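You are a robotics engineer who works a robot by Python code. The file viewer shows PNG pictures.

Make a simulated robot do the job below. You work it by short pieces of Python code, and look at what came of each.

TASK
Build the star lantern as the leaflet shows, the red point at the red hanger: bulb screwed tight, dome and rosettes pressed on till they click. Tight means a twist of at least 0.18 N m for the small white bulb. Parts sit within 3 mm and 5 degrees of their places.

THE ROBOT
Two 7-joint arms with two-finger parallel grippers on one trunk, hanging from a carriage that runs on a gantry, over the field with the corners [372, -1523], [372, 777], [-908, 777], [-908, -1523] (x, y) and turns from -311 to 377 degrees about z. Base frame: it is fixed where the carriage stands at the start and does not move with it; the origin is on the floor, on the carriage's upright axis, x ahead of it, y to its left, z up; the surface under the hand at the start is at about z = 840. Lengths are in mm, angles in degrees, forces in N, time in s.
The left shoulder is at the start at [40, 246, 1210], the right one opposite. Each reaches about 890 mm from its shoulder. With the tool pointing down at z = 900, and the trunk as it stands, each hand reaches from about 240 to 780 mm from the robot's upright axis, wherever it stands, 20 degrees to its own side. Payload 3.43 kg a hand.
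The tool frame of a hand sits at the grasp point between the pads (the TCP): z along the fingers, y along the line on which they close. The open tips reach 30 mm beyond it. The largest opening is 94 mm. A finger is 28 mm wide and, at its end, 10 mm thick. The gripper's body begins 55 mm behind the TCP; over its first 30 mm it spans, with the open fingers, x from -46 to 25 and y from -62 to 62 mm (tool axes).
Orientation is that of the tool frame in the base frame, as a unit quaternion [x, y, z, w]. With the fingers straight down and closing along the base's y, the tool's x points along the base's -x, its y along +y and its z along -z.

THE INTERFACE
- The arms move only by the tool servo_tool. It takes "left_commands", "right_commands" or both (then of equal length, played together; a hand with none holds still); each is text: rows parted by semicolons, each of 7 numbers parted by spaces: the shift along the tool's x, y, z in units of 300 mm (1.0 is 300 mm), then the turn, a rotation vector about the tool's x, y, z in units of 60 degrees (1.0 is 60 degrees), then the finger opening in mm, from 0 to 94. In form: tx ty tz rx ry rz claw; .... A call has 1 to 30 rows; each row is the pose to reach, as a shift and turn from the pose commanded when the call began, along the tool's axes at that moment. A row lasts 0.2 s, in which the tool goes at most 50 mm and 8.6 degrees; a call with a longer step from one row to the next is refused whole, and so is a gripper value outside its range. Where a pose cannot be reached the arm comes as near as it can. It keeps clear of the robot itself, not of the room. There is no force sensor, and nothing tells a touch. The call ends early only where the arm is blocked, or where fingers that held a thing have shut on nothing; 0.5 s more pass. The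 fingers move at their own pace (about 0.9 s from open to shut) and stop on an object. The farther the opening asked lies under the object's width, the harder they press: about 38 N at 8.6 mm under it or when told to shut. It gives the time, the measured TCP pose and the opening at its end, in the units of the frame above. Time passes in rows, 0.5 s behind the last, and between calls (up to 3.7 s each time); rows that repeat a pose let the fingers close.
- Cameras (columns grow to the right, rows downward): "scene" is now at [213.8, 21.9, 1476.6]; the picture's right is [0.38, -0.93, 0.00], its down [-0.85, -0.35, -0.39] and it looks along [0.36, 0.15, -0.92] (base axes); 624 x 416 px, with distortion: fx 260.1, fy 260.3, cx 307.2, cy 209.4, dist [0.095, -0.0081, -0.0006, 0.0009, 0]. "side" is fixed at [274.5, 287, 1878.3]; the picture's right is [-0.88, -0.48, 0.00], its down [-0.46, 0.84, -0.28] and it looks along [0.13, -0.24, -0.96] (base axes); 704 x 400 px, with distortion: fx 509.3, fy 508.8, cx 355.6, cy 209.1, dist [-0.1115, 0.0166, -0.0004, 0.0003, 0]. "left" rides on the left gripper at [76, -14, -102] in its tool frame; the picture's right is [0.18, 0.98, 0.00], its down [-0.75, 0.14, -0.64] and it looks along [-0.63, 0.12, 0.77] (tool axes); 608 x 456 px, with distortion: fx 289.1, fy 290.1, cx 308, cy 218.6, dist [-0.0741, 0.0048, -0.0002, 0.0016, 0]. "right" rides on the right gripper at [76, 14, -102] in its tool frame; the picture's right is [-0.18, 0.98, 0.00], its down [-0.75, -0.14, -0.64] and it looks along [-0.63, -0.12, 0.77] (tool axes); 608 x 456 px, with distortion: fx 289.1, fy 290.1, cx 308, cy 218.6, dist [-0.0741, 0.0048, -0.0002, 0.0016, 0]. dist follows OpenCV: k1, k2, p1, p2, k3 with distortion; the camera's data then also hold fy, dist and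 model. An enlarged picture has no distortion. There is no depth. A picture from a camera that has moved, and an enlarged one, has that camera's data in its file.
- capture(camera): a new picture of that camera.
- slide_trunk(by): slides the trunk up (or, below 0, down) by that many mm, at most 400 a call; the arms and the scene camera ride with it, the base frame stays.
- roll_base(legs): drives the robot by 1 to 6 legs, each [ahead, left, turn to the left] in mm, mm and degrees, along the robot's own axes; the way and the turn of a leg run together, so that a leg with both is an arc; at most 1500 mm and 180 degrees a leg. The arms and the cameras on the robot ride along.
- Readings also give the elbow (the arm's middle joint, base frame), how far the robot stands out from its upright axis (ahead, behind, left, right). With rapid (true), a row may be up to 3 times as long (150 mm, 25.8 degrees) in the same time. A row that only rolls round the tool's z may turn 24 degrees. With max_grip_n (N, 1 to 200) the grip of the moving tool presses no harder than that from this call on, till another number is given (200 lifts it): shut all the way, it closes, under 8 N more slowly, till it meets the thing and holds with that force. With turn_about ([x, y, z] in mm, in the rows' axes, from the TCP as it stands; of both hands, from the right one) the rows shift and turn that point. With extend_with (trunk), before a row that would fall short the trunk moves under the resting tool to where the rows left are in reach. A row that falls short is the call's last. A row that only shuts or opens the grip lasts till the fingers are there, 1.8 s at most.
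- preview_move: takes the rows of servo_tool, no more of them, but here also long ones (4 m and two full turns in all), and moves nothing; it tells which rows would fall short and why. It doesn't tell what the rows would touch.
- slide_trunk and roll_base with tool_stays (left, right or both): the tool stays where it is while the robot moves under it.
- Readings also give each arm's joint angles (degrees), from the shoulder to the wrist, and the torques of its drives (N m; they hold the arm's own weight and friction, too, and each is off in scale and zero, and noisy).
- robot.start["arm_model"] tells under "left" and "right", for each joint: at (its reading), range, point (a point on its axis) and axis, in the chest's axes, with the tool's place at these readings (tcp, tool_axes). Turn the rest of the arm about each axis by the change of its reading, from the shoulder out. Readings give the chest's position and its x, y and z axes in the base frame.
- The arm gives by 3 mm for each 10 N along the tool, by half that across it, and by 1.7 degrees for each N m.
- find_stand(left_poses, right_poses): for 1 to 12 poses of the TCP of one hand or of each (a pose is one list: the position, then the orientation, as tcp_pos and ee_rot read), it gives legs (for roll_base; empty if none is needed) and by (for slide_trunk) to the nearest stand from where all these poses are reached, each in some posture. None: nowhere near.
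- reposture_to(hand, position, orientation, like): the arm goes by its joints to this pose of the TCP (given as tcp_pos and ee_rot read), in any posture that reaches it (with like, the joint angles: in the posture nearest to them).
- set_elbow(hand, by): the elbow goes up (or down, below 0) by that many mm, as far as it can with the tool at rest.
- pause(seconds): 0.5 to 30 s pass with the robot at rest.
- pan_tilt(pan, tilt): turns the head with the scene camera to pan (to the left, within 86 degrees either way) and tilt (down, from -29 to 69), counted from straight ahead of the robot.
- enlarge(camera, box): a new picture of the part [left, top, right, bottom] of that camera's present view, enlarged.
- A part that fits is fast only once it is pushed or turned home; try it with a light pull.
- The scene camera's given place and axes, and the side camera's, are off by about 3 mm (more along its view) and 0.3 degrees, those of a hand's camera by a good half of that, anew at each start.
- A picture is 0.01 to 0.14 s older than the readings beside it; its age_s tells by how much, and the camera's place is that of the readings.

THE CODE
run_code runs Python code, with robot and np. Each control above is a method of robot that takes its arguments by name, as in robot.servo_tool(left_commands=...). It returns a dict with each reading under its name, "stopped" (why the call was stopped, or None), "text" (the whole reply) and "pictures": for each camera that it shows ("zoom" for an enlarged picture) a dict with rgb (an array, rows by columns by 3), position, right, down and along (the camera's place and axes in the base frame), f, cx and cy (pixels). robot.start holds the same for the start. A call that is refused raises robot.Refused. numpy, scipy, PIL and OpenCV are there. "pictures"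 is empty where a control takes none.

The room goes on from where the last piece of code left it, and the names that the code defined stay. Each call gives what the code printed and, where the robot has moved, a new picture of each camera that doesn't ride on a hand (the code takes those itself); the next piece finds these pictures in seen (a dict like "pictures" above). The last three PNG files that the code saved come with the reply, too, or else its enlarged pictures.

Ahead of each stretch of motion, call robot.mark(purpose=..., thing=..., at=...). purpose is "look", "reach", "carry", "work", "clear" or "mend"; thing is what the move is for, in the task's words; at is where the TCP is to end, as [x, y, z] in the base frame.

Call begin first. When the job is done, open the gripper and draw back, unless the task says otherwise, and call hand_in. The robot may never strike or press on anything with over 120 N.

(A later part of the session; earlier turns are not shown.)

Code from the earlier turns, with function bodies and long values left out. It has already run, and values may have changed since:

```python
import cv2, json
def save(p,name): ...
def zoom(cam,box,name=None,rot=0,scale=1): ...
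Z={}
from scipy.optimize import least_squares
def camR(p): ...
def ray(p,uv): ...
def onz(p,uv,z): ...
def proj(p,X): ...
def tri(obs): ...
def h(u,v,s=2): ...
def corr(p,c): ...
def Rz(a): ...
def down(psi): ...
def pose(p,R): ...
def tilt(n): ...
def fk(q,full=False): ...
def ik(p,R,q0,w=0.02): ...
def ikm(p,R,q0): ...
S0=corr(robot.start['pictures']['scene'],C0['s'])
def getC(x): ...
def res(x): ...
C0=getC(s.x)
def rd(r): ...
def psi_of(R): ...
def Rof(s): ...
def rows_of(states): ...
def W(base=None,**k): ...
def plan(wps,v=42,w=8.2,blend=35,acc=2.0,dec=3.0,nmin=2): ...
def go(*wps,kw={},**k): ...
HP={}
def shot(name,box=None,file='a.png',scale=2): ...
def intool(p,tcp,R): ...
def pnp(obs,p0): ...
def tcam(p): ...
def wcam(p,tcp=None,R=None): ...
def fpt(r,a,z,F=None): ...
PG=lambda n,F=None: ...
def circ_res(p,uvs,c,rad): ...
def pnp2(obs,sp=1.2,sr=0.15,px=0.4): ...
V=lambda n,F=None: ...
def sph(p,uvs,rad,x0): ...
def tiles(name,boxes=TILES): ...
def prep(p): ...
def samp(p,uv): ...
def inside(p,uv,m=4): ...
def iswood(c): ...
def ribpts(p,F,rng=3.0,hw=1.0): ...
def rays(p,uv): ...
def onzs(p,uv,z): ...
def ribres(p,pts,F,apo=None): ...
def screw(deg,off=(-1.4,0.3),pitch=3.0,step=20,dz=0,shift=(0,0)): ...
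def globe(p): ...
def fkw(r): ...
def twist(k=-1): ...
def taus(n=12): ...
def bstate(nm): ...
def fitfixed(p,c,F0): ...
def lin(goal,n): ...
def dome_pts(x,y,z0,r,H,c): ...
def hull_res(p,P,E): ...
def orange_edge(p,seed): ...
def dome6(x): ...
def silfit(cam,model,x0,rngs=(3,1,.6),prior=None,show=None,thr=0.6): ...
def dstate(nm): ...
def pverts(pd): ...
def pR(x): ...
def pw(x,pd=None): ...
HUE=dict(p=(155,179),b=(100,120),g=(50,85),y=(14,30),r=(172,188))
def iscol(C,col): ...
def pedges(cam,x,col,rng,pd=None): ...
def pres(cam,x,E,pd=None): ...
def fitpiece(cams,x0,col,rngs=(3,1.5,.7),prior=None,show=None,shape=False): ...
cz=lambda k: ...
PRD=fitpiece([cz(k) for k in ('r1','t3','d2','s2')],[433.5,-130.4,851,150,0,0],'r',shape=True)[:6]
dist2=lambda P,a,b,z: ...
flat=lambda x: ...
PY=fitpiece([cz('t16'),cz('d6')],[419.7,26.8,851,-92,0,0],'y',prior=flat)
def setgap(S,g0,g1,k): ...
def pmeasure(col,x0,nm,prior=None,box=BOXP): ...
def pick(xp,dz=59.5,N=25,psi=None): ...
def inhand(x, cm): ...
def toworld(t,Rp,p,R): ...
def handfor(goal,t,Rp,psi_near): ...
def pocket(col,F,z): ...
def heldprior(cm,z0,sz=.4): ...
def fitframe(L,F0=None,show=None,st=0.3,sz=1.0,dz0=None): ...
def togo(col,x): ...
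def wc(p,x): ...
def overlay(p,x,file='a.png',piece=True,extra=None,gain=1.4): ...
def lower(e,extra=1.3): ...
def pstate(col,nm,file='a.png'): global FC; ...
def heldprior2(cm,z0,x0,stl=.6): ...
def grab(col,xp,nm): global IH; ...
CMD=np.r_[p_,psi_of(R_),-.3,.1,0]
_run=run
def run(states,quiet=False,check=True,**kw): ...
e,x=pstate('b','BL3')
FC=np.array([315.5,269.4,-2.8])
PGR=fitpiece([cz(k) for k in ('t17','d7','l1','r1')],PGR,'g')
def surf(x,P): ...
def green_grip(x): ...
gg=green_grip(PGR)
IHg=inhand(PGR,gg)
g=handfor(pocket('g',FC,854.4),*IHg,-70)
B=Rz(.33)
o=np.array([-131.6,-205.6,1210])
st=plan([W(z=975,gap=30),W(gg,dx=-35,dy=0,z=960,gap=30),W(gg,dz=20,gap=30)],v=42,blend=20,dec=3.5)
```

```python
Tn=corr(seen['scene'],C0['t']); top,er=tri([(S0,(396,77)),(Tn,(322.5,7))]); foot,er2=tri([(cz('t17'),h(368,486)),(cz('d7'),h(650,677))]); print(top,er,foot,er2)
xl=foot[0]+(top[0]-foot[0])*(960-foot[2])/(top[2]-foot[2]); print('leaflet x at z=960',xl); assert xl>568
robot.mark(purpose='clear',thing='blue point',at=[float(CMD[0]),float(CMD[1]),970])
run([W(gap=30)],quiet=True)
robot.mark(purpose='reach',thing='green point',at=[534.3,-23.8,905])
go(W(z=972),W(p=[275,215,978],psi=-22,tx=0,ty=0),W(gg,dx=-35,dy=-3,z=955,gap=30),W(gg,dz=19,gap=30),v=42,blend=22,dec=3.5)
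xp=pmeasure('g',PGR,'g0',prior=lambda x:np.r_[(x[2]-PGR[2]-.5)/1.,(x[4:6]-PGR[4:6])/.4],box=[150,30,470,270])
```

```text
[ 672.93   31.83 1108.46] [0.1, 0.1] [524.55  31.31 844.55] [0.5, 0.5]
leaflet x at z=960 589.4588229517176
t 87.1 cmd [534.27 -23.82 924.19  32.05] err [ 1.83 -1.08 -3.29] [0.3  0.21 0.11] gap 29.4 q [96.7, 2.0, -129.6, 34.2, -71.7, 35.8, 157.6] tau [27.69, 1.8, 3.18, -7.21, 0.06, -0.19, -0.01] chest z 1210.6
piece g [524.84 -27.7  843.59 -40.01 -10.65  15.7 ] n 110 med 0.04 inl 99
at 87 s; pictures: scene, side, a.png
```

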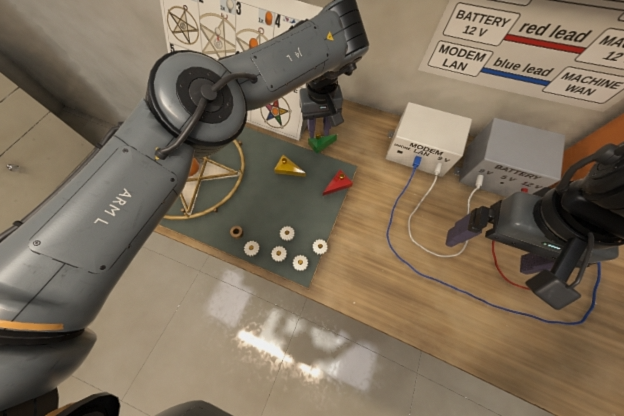

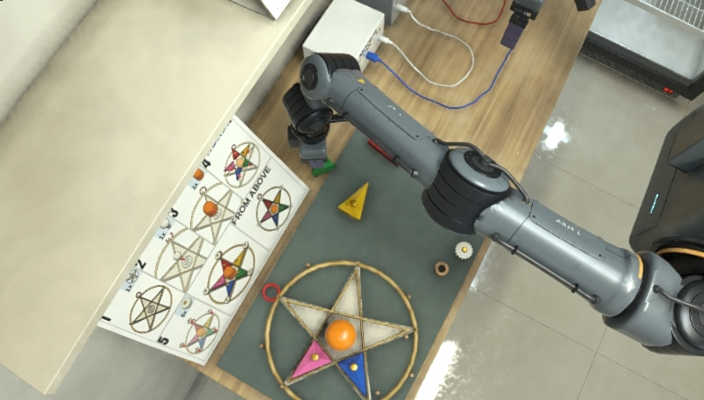

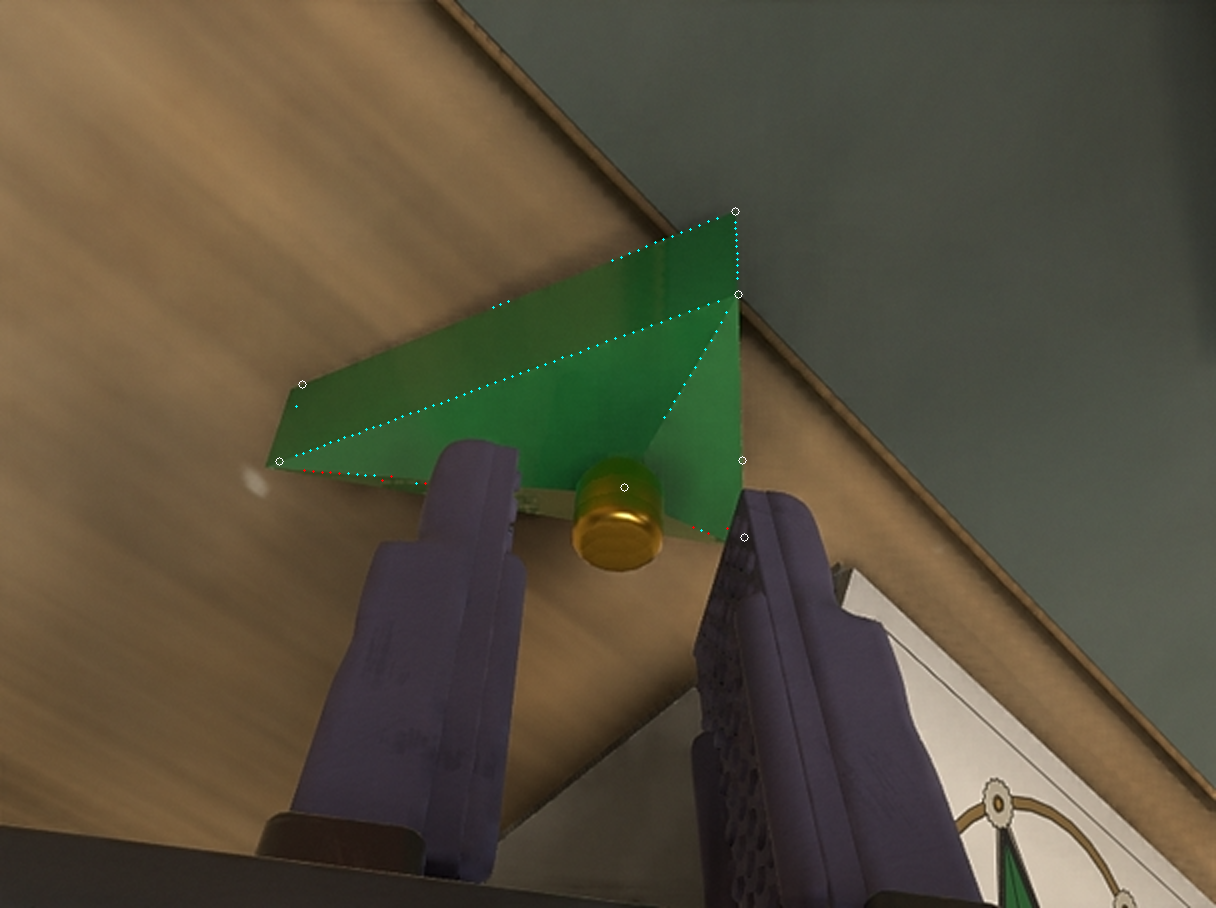

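```python
HUE['g']=(33,85)
def iscol(C,col):
    hsv=cv2.cvtColor(np.clip(C,0,255).astype(np.uint8),cv2.COLOR_RGB2HSV).astype(int); a,b=HUE[col]; H=hsv[...,0]
    return (((H>=a)&(H<=b))|(H+180<=b))&(hsv[...,1]>dict(p=70,b=90,g=75,y=185,r=130)[col])&(hsv[...,2]>25)
c=wcam(HP['g0']); U=np.array([h(*u) for u in [(265,466),(289,389),(739,295),(737,211),(617,545)]])
s=least_squares(lambda d:np.r_[(proj(c,np.vstack([pw(PGR+d)[[3,0,5,2]],(PGR+d)[:3]+pR(PGR+d)@[0,0,41]]))-U).ravel(),d[3:]/.5],np.zeros(6)); print(PGR+s.x,s.fun)
xp=fitpiece([c],PGR+s.x,'g',rngs=(1,.6),prior=lambda x:np.r_[(x[2]-849)/1.,(x[4:6]-PGR[4:6])/.4],show='a.png')
gg=green_grip(xp); print(gg)
```

```text
[524.13 -29.03 850.19 -40.24  -9.62  15.38] [-0.43  0.69  0.46 -0.36 -0.08  0.1   0.14 -0.03 -0.05 -0.39 -0.28 -0.03  0.07]
piece g [524.35 -29.01 849.49 -40.19  -9.54  15.11] n 169 med 0.029 inl 167
knob [533.69 -23.11 883.75] surface under tips 877.4587513743548 psi 32.25532175375615
[533.69 -23.11 908.06  32.26   0.     0.    30.  ]
at 87 s; pictures: a.png
```

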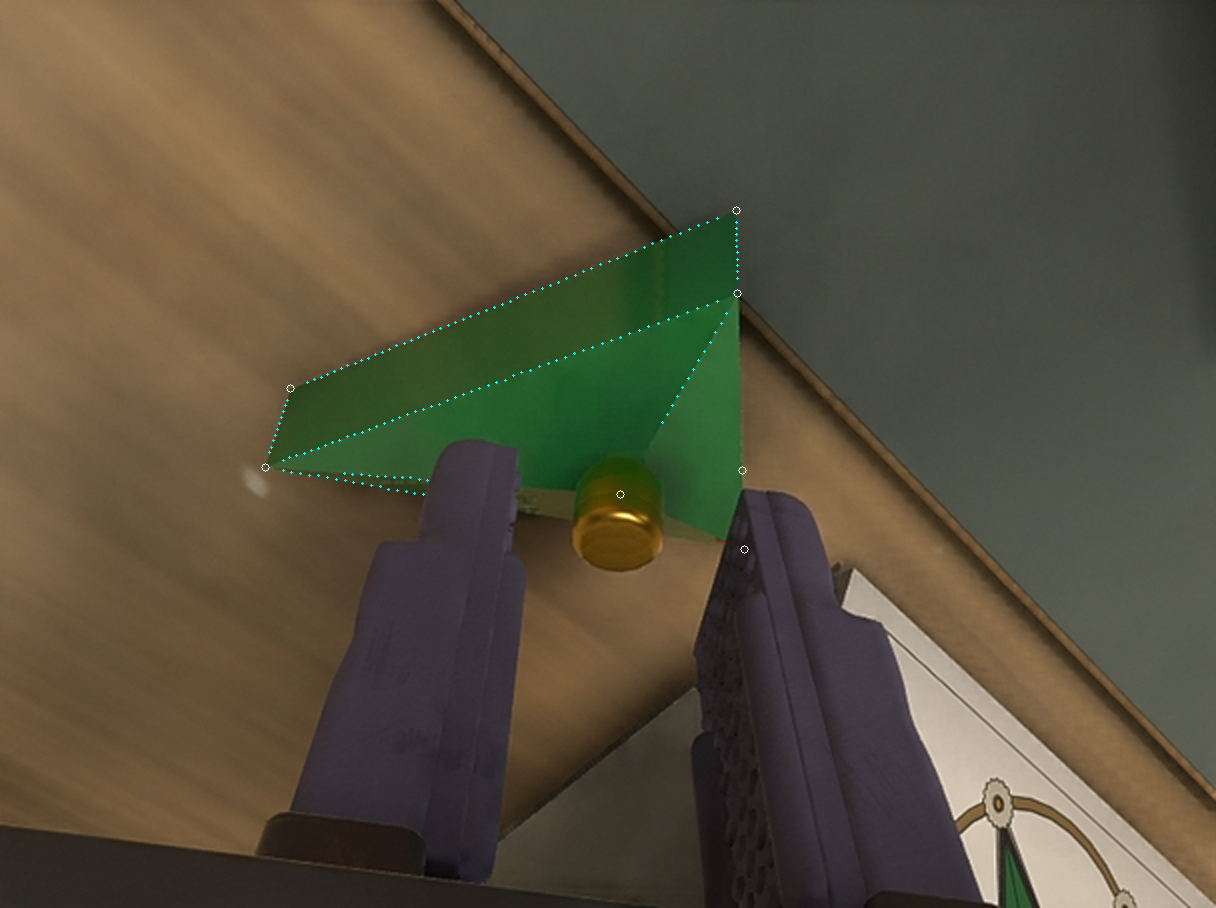

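```python
gg[2]+=.2
S=plan([gg],v=8,acc=1,dec=2); r=run(S+[W(gg,gap=0)],max_grip_n=25); assert 10<r['left_finger_gap']<15
BOXG=[120,40,440,280]
p=shot('g1',BOXG,None); prep(p); z0=CMD[2]-883.75
x2=fitpiece([wcam(p)],xp,'g',rngs=(2,1,.6),prior=heldprior2(CMD.copy(),z0,xp,2),show='a.png'); IH=inhand(x2,CMD); print(IH[0],x2-xp)
```

```text
t 89.4 cmd [533.69 -23.11 908.26  32.26] err [ 0.91  0.71 -2.36] [ 0.33  0.1  -0.1 ] gap 12.0 q [95.3, 2.3, -129.1, 34.2, -70.7, 34.4, 157.9] tau [26.76, 0.8, 3.11, -7.9, -0.09, -0.15, -0.01] chest z 1210.6
piece g [524.45 -29.83 848.7  -38.18  -9.95  14.33] n 161 med 0.028 inl 157
[11.4  -0.74 59.56] [ 0.1  -0.82 -0.78  2.01 -0.41 -0.77]
at 89 s; pictures: scene, side, a.png
```

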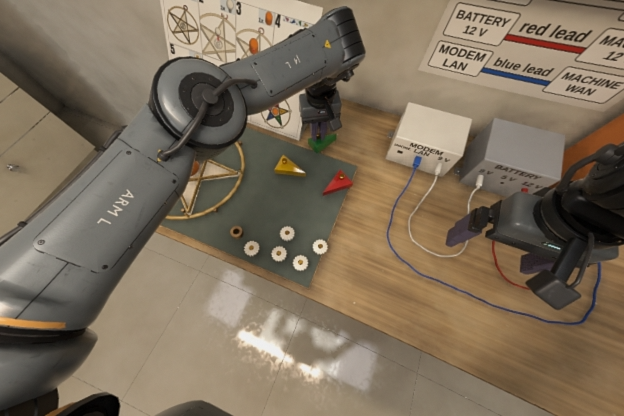

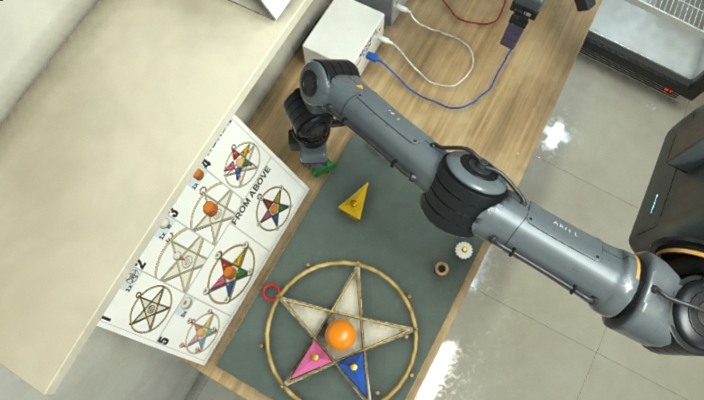

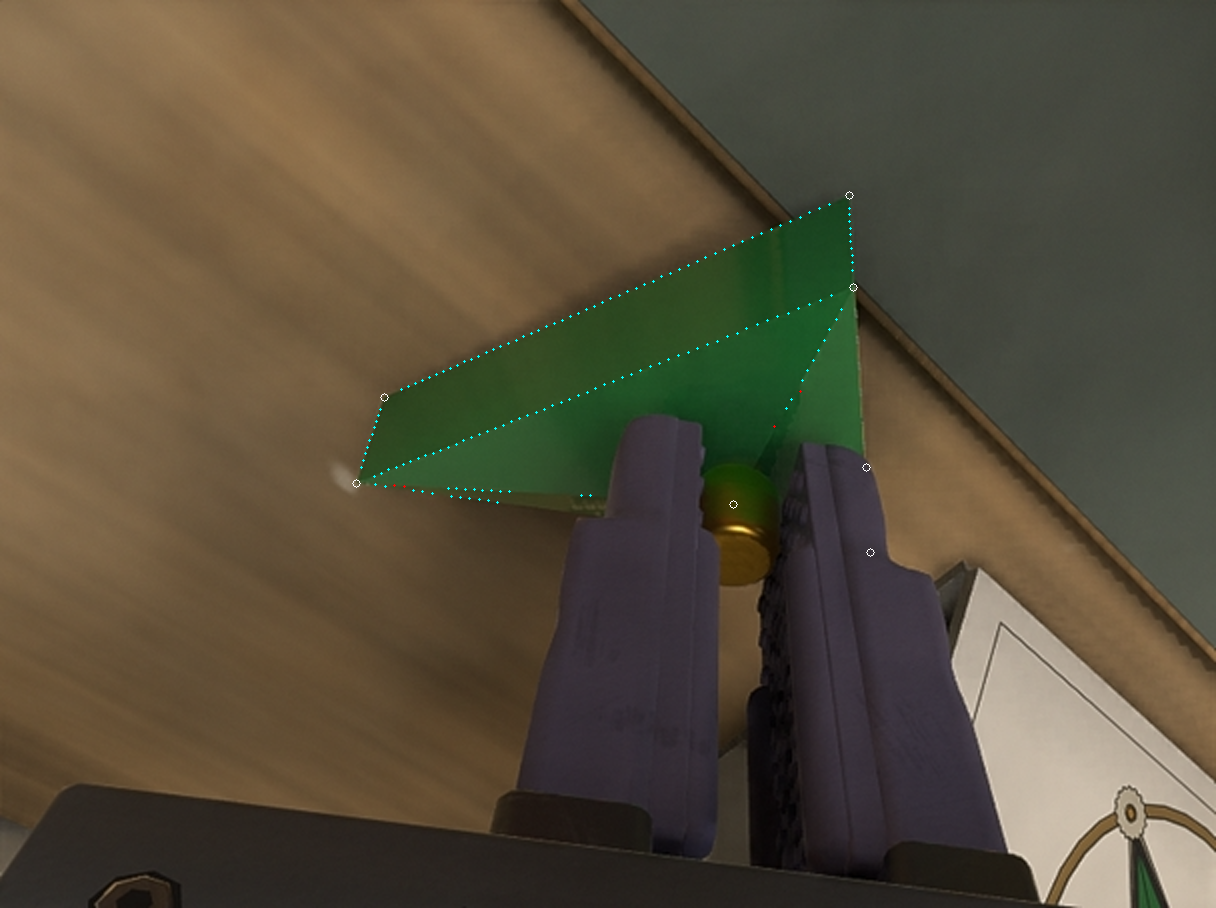

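```python
g=handfor(pocket('g',FC,878),*IH,-75); print(g)
robot.mark(purpose='carry',thing='green point',at=[float(g[0]),float(g[1]),914])
go(W(z=950),W(p=[490,5,985],psi=20),W(g,dx=-10,dy=-22,z=972),W(g,dx=-1.5,dy=-1),v=38,blend=18,dec=3.5)
p=shot('g2',BOXG,None); prep(p); xg=toworld(*IH,CMD[:3],Rof(CMD))
x2=fitpiece([wcam(p)],xg,'g',rngs=(2,1,.6),prior=heldprior2(CMD.copy(),z0+.6,xg,2),show='b.png'); print(x2-xg)
IH=inhand(x2,CMD)
e,x=pstate('g','G2')
Z['tt']=zoom('scene',[145,130,225,205],'c.png',scale=2)
```

```text
[260.23 241.1  938.24 -76.36 -16.76  -4.85   0.  ]
t 93.6 cmd [258.73 240.1  938.24 -76.36] err [ 0.07 -1.3  -0.74] [ 0.14 -0.04  0.34] gap 12.0 q [125.1, 85.9, -129.7, 109.3, -73.6, 14.1, 37.6] tau [11.2, -8.0, 8.83, -2.38, 0.26, 0.08, -0.02] chest z 1210.6
piece g [ 260.5   233.55  877.98 -146.87   -0.12    0.02] n 175 med 0.017 inl 172
[ 0.07  0.21 -0.02 -0.07 -0.12  0.02]
frame [315.78 270.04  -2.87] hand z 937.26 (-0.98) tilt [0.03 0.04] n 92 med 0.021 inl/rib [12, 36, 6, 15, 11]
to go [  1.7    1.47 -22.39  -0.     0.08  -0.06]
at 94 s; pictures: scene, side, b.png, a.png, c.png
```

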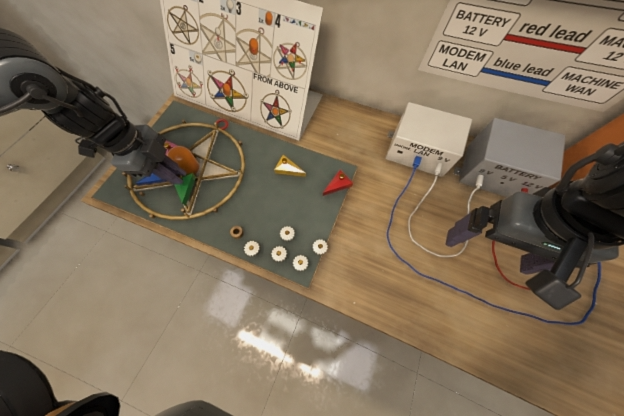

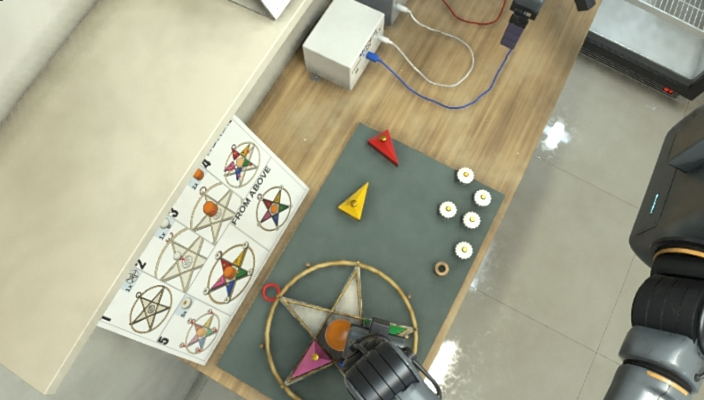

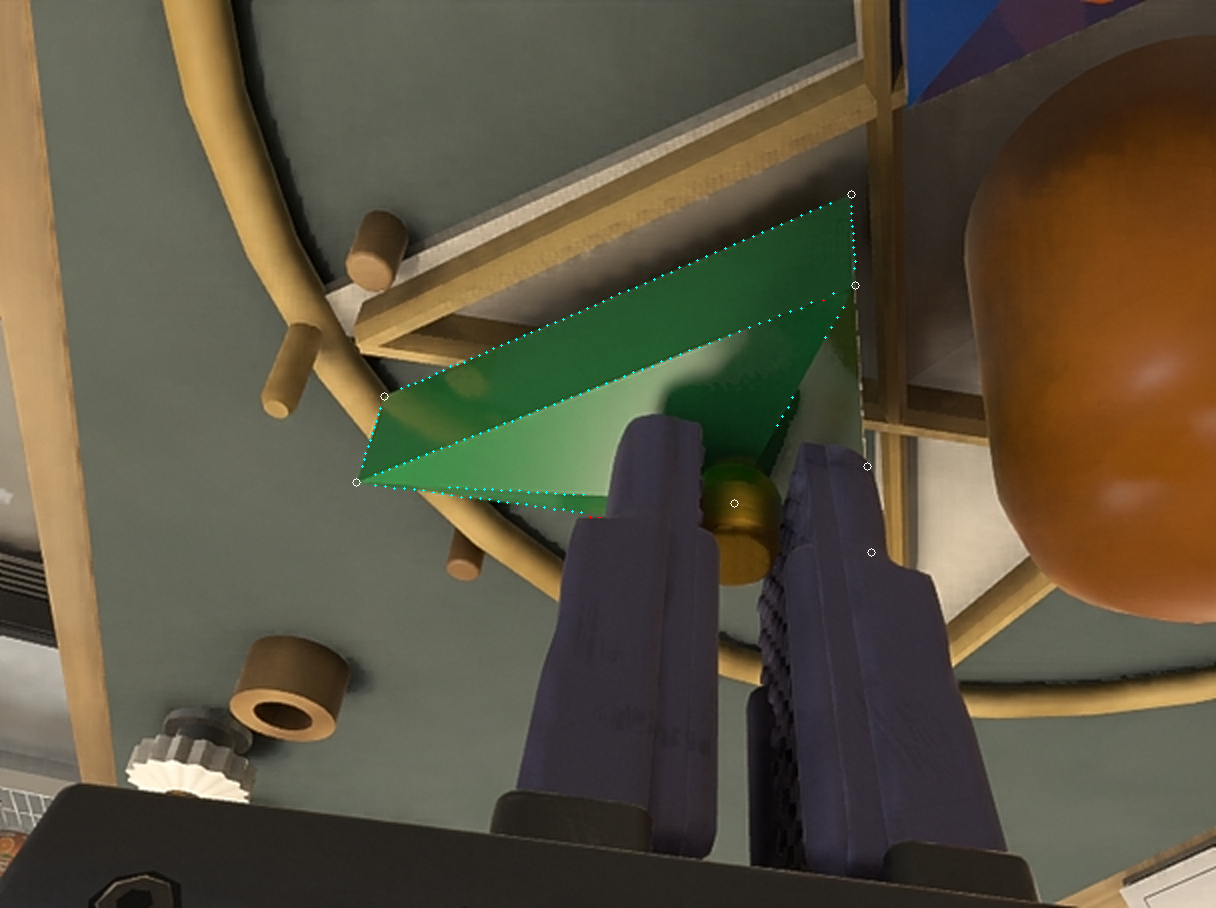

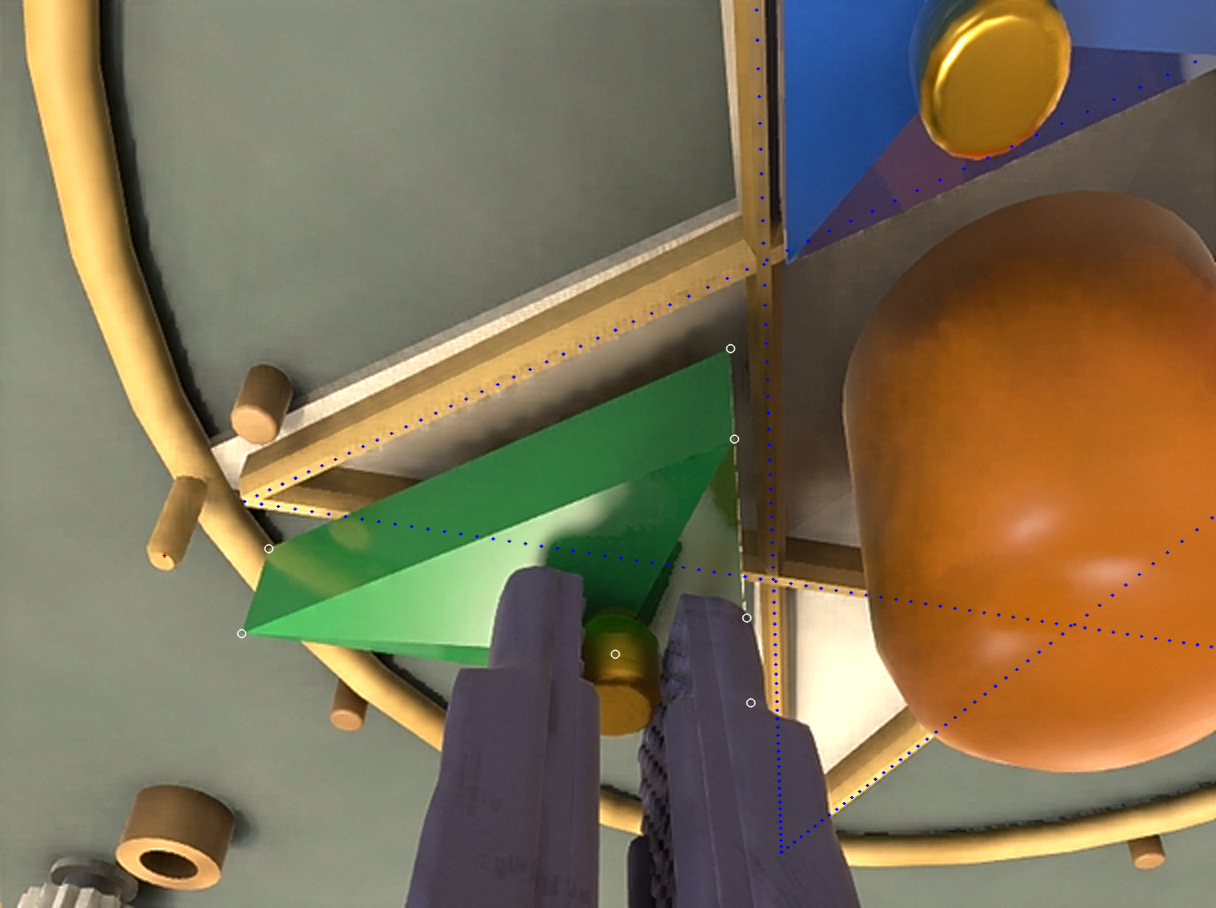

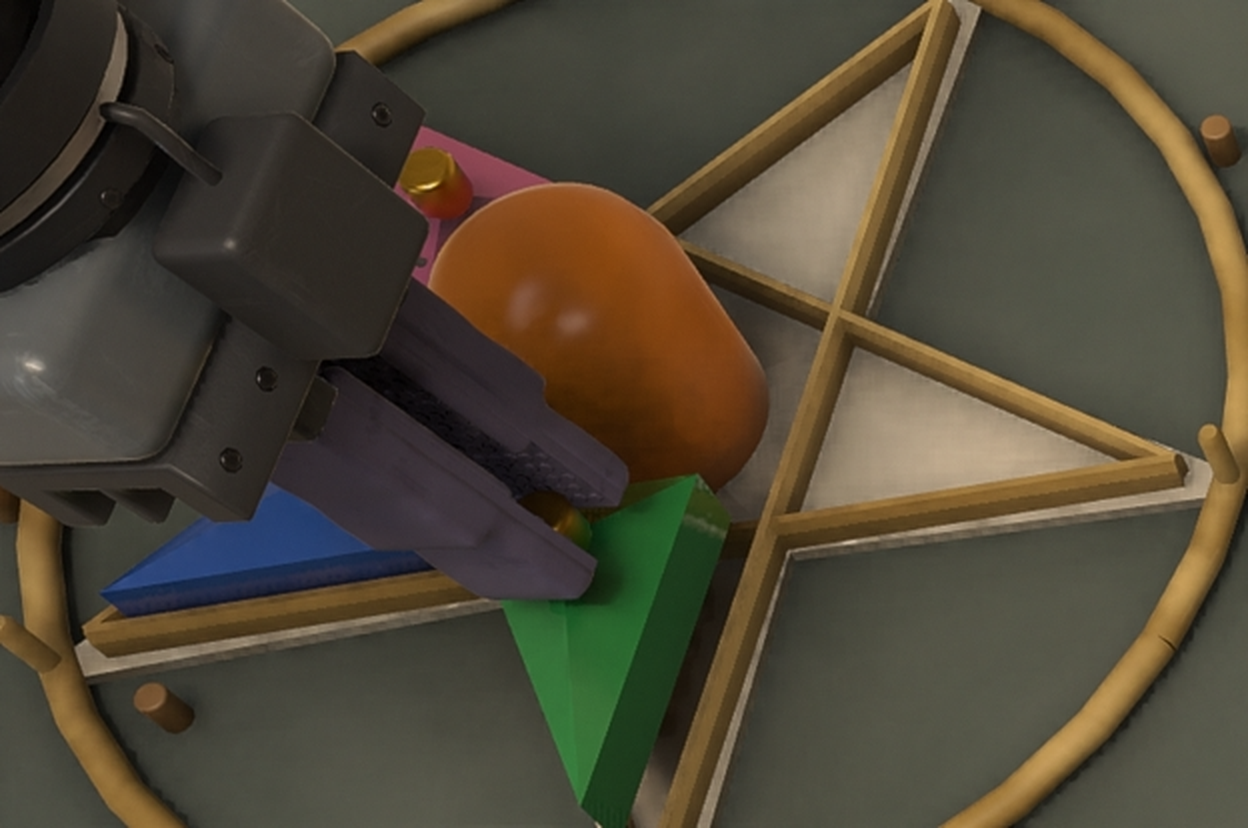

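```python
FC=x[:3].copy()
lower(e,1.0); e,x=pstate('g','G3')
```

```text
t 95.1 cmd [260.43 241.57 914.85 -76.36] err [-0.13 -0.17  1.35] [-0.12  0.    0.25] gap 12.0 q [121.9, 85.2, -130.9, 108.2, -69.6, 13.3, 36.9] tau [9.24, -7.54, 7.79, -2.85, 0.33, -0.14, -0.07] chest z 1210.6
frame [316.27 269.7   -2.89] hand z 915.20 (0.35) tilt [-0.05  0.17] n 97 med 0.018 inl/rib [6, 40, 13, 2, 5]
to go [ 0.63 -0.23 -0.34 -0.02  0.16 -0.19]
at 95 s; pictures: scene, side, a.png
```

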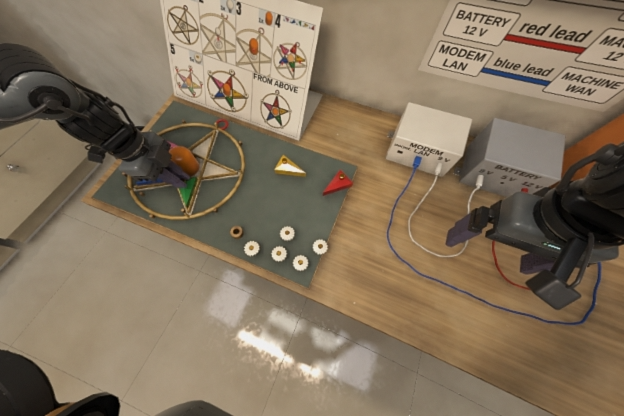

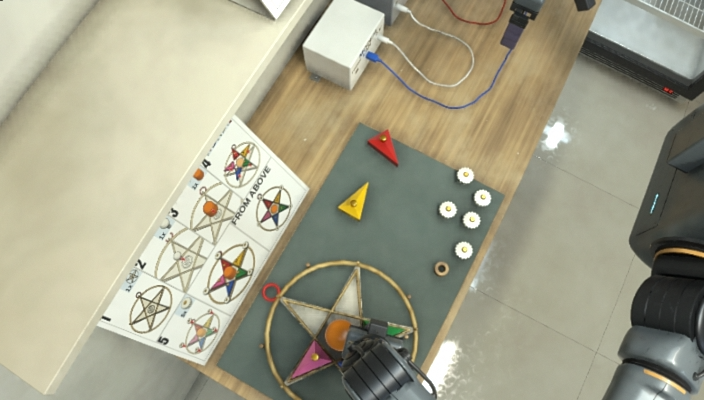

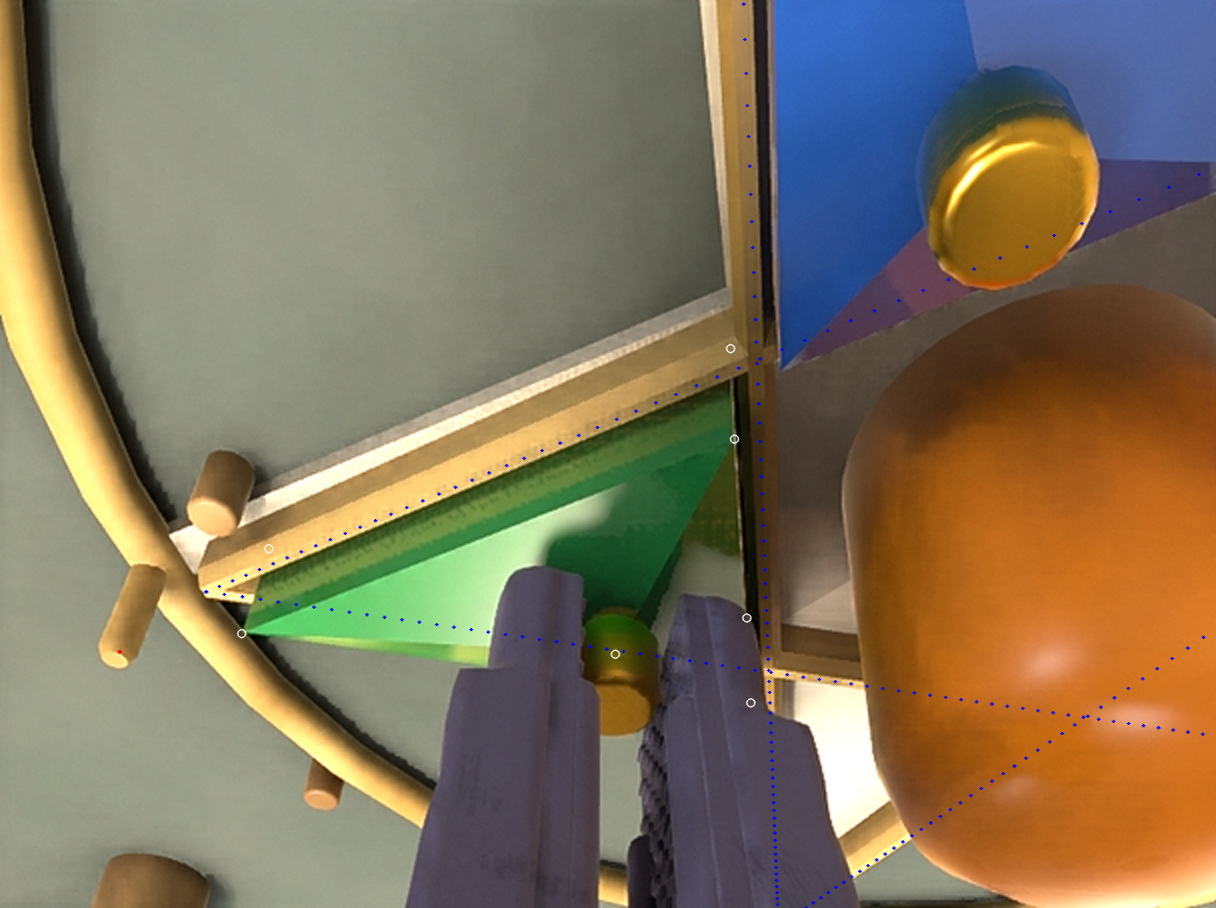

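```python
robot.mark(purpose='clear',thing='green point',at=[float(CMD[0])-4,float(CMD[1]),960])
run([W(gap=22)],quiet=True)
robot.mark(purpose='reach',thing='yellow point',at=[419.5,26.8,911])
st=plan([W(z=962,dx=-4,dy=1),W(p=[280,180,975],psi=-80,tx=-10,ty=-3),W(p=[404,45,960],psi=-91,tx=0,ty=0),W(p=[419.5,27.6,930],psi=-92,tx=0,ty=0)],v=40,blend=18,dec=3.5)
run(setgap(st,22,32,4))
xp=pmeasure('y',PY+[0,.8,1,0,0,0],'y0',prior=lambda x:np.r_[(x[2]-852)/1.,x[4:6]/.25],box=[170,40,450,250])
```

```text
t 98.8 cmd [419.5  27.6 930.  -92. ] err [-0.1  0.4 -0.2] [ 0.16  0.16 -0.11] gap 32.3 q [107.3, 30.8, -121.4, 86.3, -68.8, 16.2, 52.1] tau [22.38, -0.33, 6.9, -4.62, -0.03, -0.19, -0.03] chest z 1210.5
piece y [419.34  27.85 852.02 -92.07  -0.08  -0.2 ] n 169 med 0.021 inl 166
at 99 s; pictures: scene, side, a.png
```

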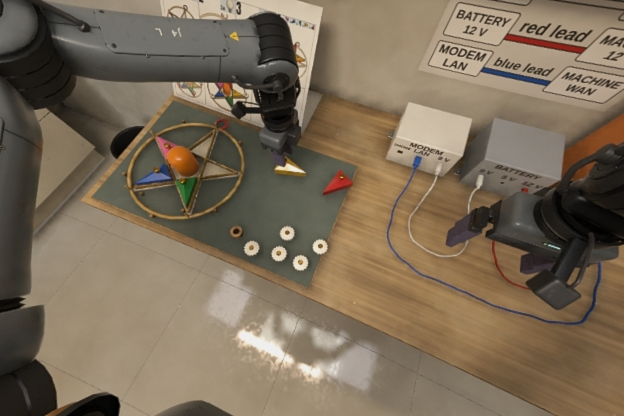

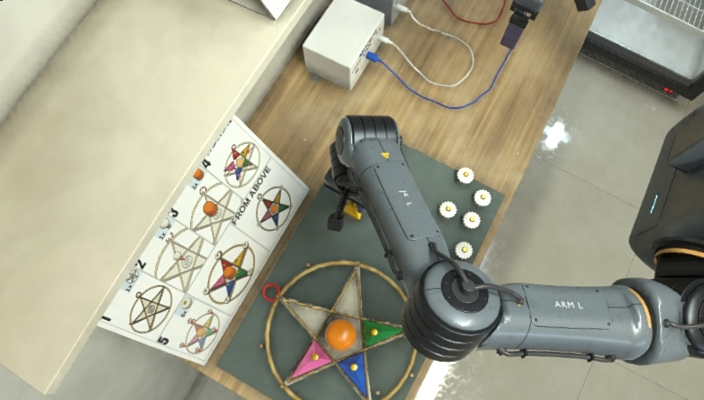

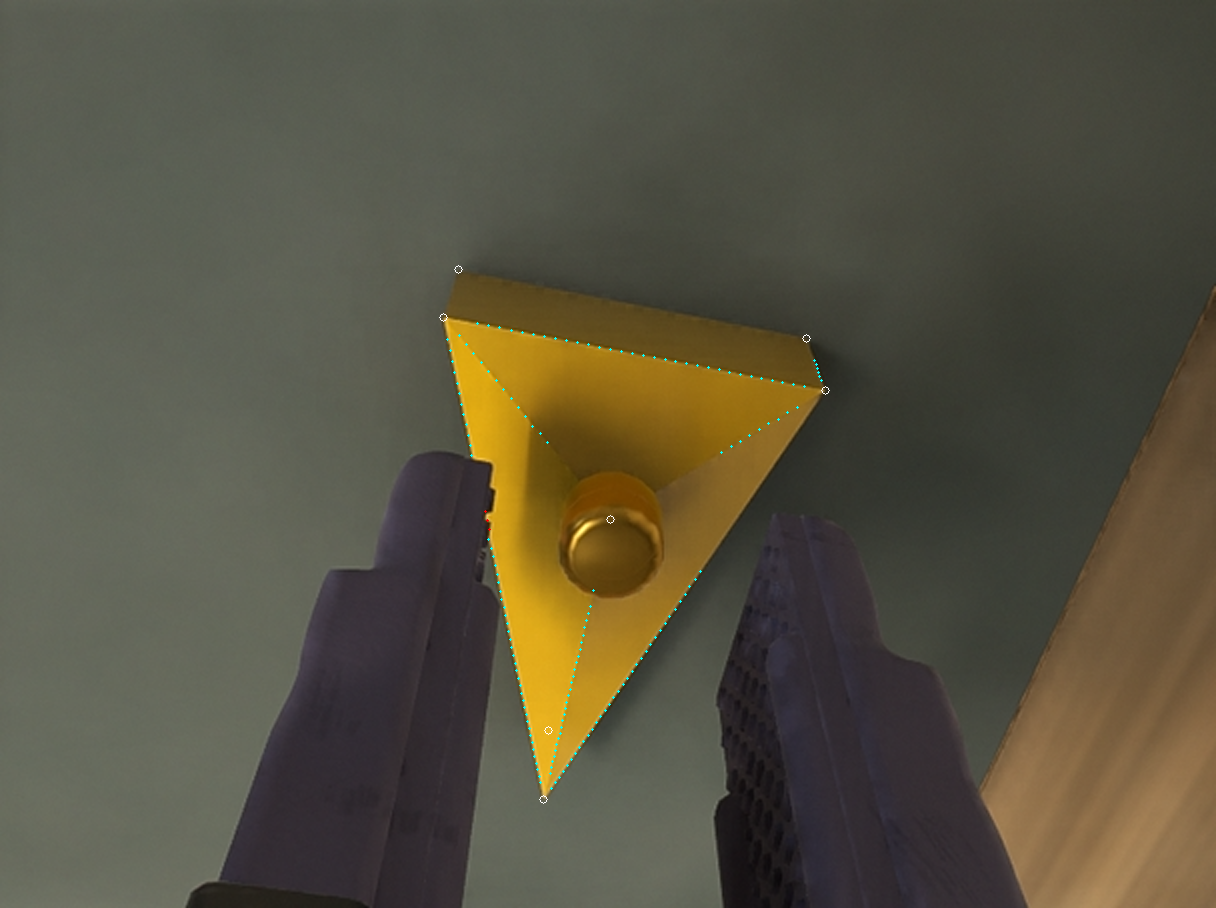

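```python
grab('y',xp,'y1')
FC=np.array([316,269.8,-2.8]); g=handfor(pocket('y',FC,877.5),*IH,-75); print(g)
robot.mark(purpose='carry',thing='yellow point',at=[float(g[0]),float(g[1]),914])
go(W(z=962),W(g,dx=5,dy=-14,z=960),g,v=36,blend=20,dec=3.5)
e,x=pstate('y','Y2')
Z['tt']=zoom('scene',[160,130,240,205],'c.png',scale=2)
```

```text
t 100.9 cmd [419.34  27.85 911.52 -92.  ] err [ 0.36 -0.75 -1.62] [0.16 0.16 0.06] gap 12.5 q [105.2, 30.6, -121.7, 85.6, -67.4, 14.8, 52.0] tau [22.23, -0.17, 7.68, -4.53, -0.07, -0.21, -0.03] chest z 1210.5
piece y [419.3   27.79 852.33 -91.95  -0.06  -0.32] n 73 med 0.017 inl 72
[-0.06 -0.03 59.19]
[333.14 208.12 936.68 -74.85  -0.04   0.32   0.  ]
t 103.3 cmd [333.14 208.12 936.68 -74.85] err [ 1.16 -0.02 -1.08] [ 0.02 -0.16  0.21] gap 12.4 q [115.9, 60.6, -127.0, 100.3, -74.0, 9.8, 52.0] tau [16.68, -4.13, 8.37, -3.32, -0.06, -0.27, -0.05] chest z 1210.7
frame [314.71 270.16  -2.75] hand z 935.40 (-1.28) tilt [ 0.03 -0.08] n 122 med 0.025 inl/rib [5, 27, 20, 2, 42]
to go [ -1.31   0.35 -21.62   0.05  -0.03   0.08]
at 103 s; pictures: scene, side, b.png, a.png, c.png
```

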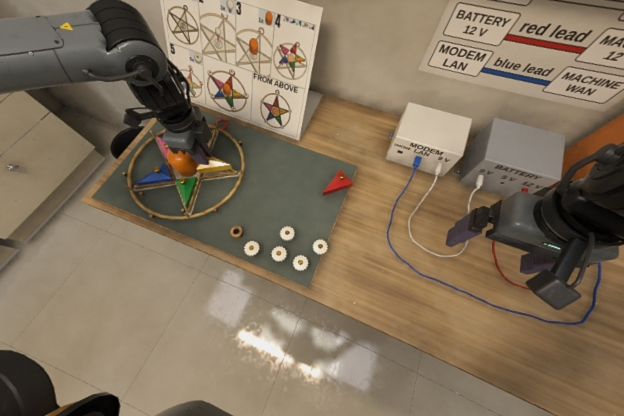

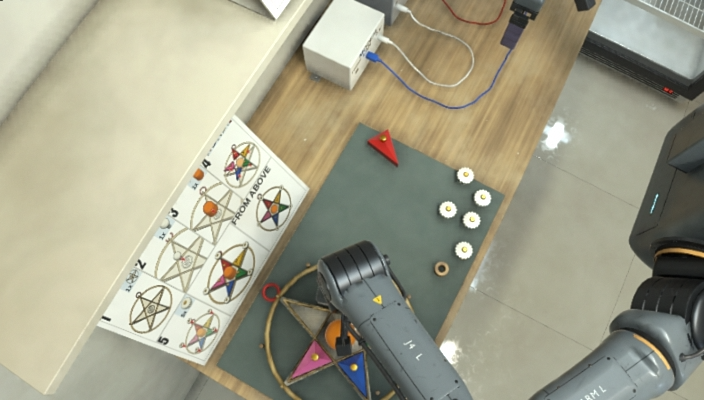

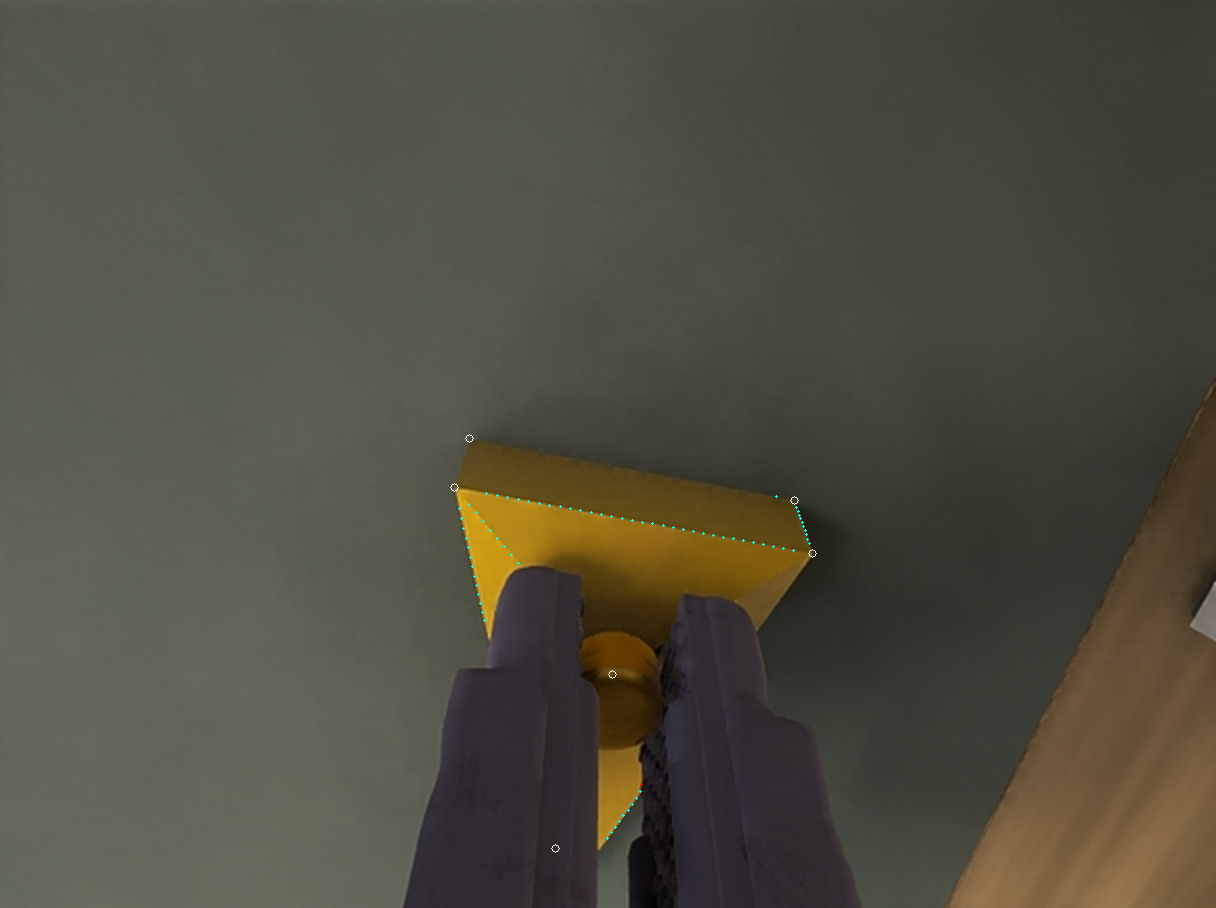

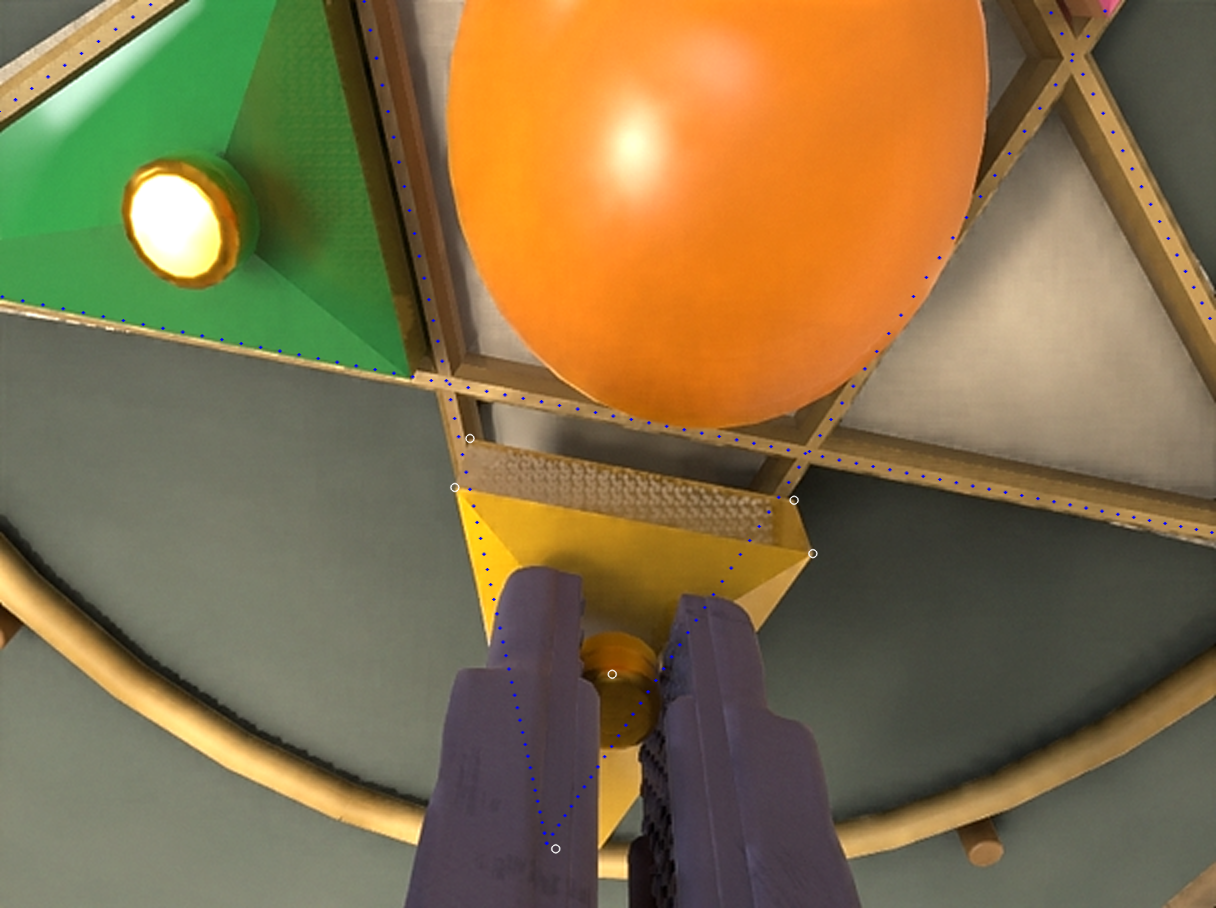

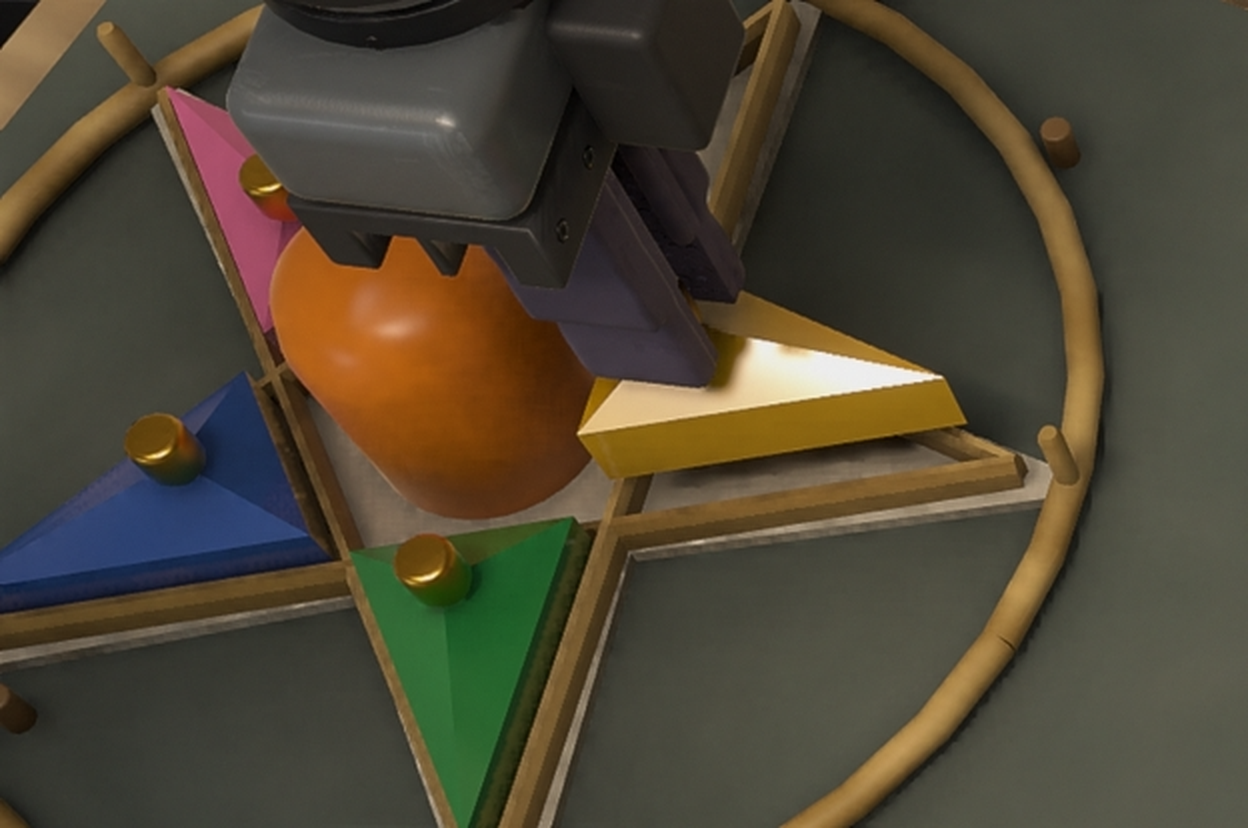

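```python
FC=x[:3].copy()
lower(e,1.1); e,x=pstate('y','Y3','b.png')
assert np.abs(e[:3]).max()<1.2
robot.mark(purpose='clear',thing='yellow point',at=[float(CMD[0]),float(CMD[1]),960])
run([W(gap=32)],quiet=True)
robot.mark(purpose='reach',thing='red point',at=[433.5,-130.5,911])
go(W(z=962),W(p=[427,-108,960],psi=-32,tx=0,ty=0),W(p=[433,-130,930],psi=-29.9,tx=0,ty=0),v=42,blend=18,dec=3.5)
xp=pmeasure('r',PRD+[-.5,.5,1,0,0,0],'r0',prior=lambda x:np.r_[(x[2]-852)/1.,x[4:6]/.25])
```

```text
t 104.7 cmd [331.83 208.48 913.97 -74.79] err [ 0.17 -1.78  1.33] [ 0.09 -0.07  0.16] gap 12.4 q [113.1, 60.6, -127.3, 100.0, -71.6, 8.1, 52.0] tau [15.48, -4.06, 7.35, -4.47, -0.08, -0.32, 0.03] chest z 1210.8
frame [315.21 270.64  -2.77] hand z 913.28 (-0.69) tilt [ 0.39 -0.01] n 123 med 0.033 inl/rib [4, 29, 21, 3, 41]
to go [ 0.54  0.1   0.51 -0.02 -0.39  0.01]
t 108.5 cmd [ 433.  -130.   930.   -29.9] err [ 1.7  1.  -0.9] [ 0.14  0.08 -0.01] gap 31.6 q [103.7, 9.4, -117.4, 73.8, -69.5, 19.9, 124.5] tau [23.37, 2.21, 6.67, -5.42, 0.05, -0.24, -0.14] chest z 1210.4
piece r [ 433.22 -130.31  852.02  150.21    0.17   -0.15] n 158 med 0.034 inl 157
at 108 s; pictures: scene, side, b.png, a.png
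```

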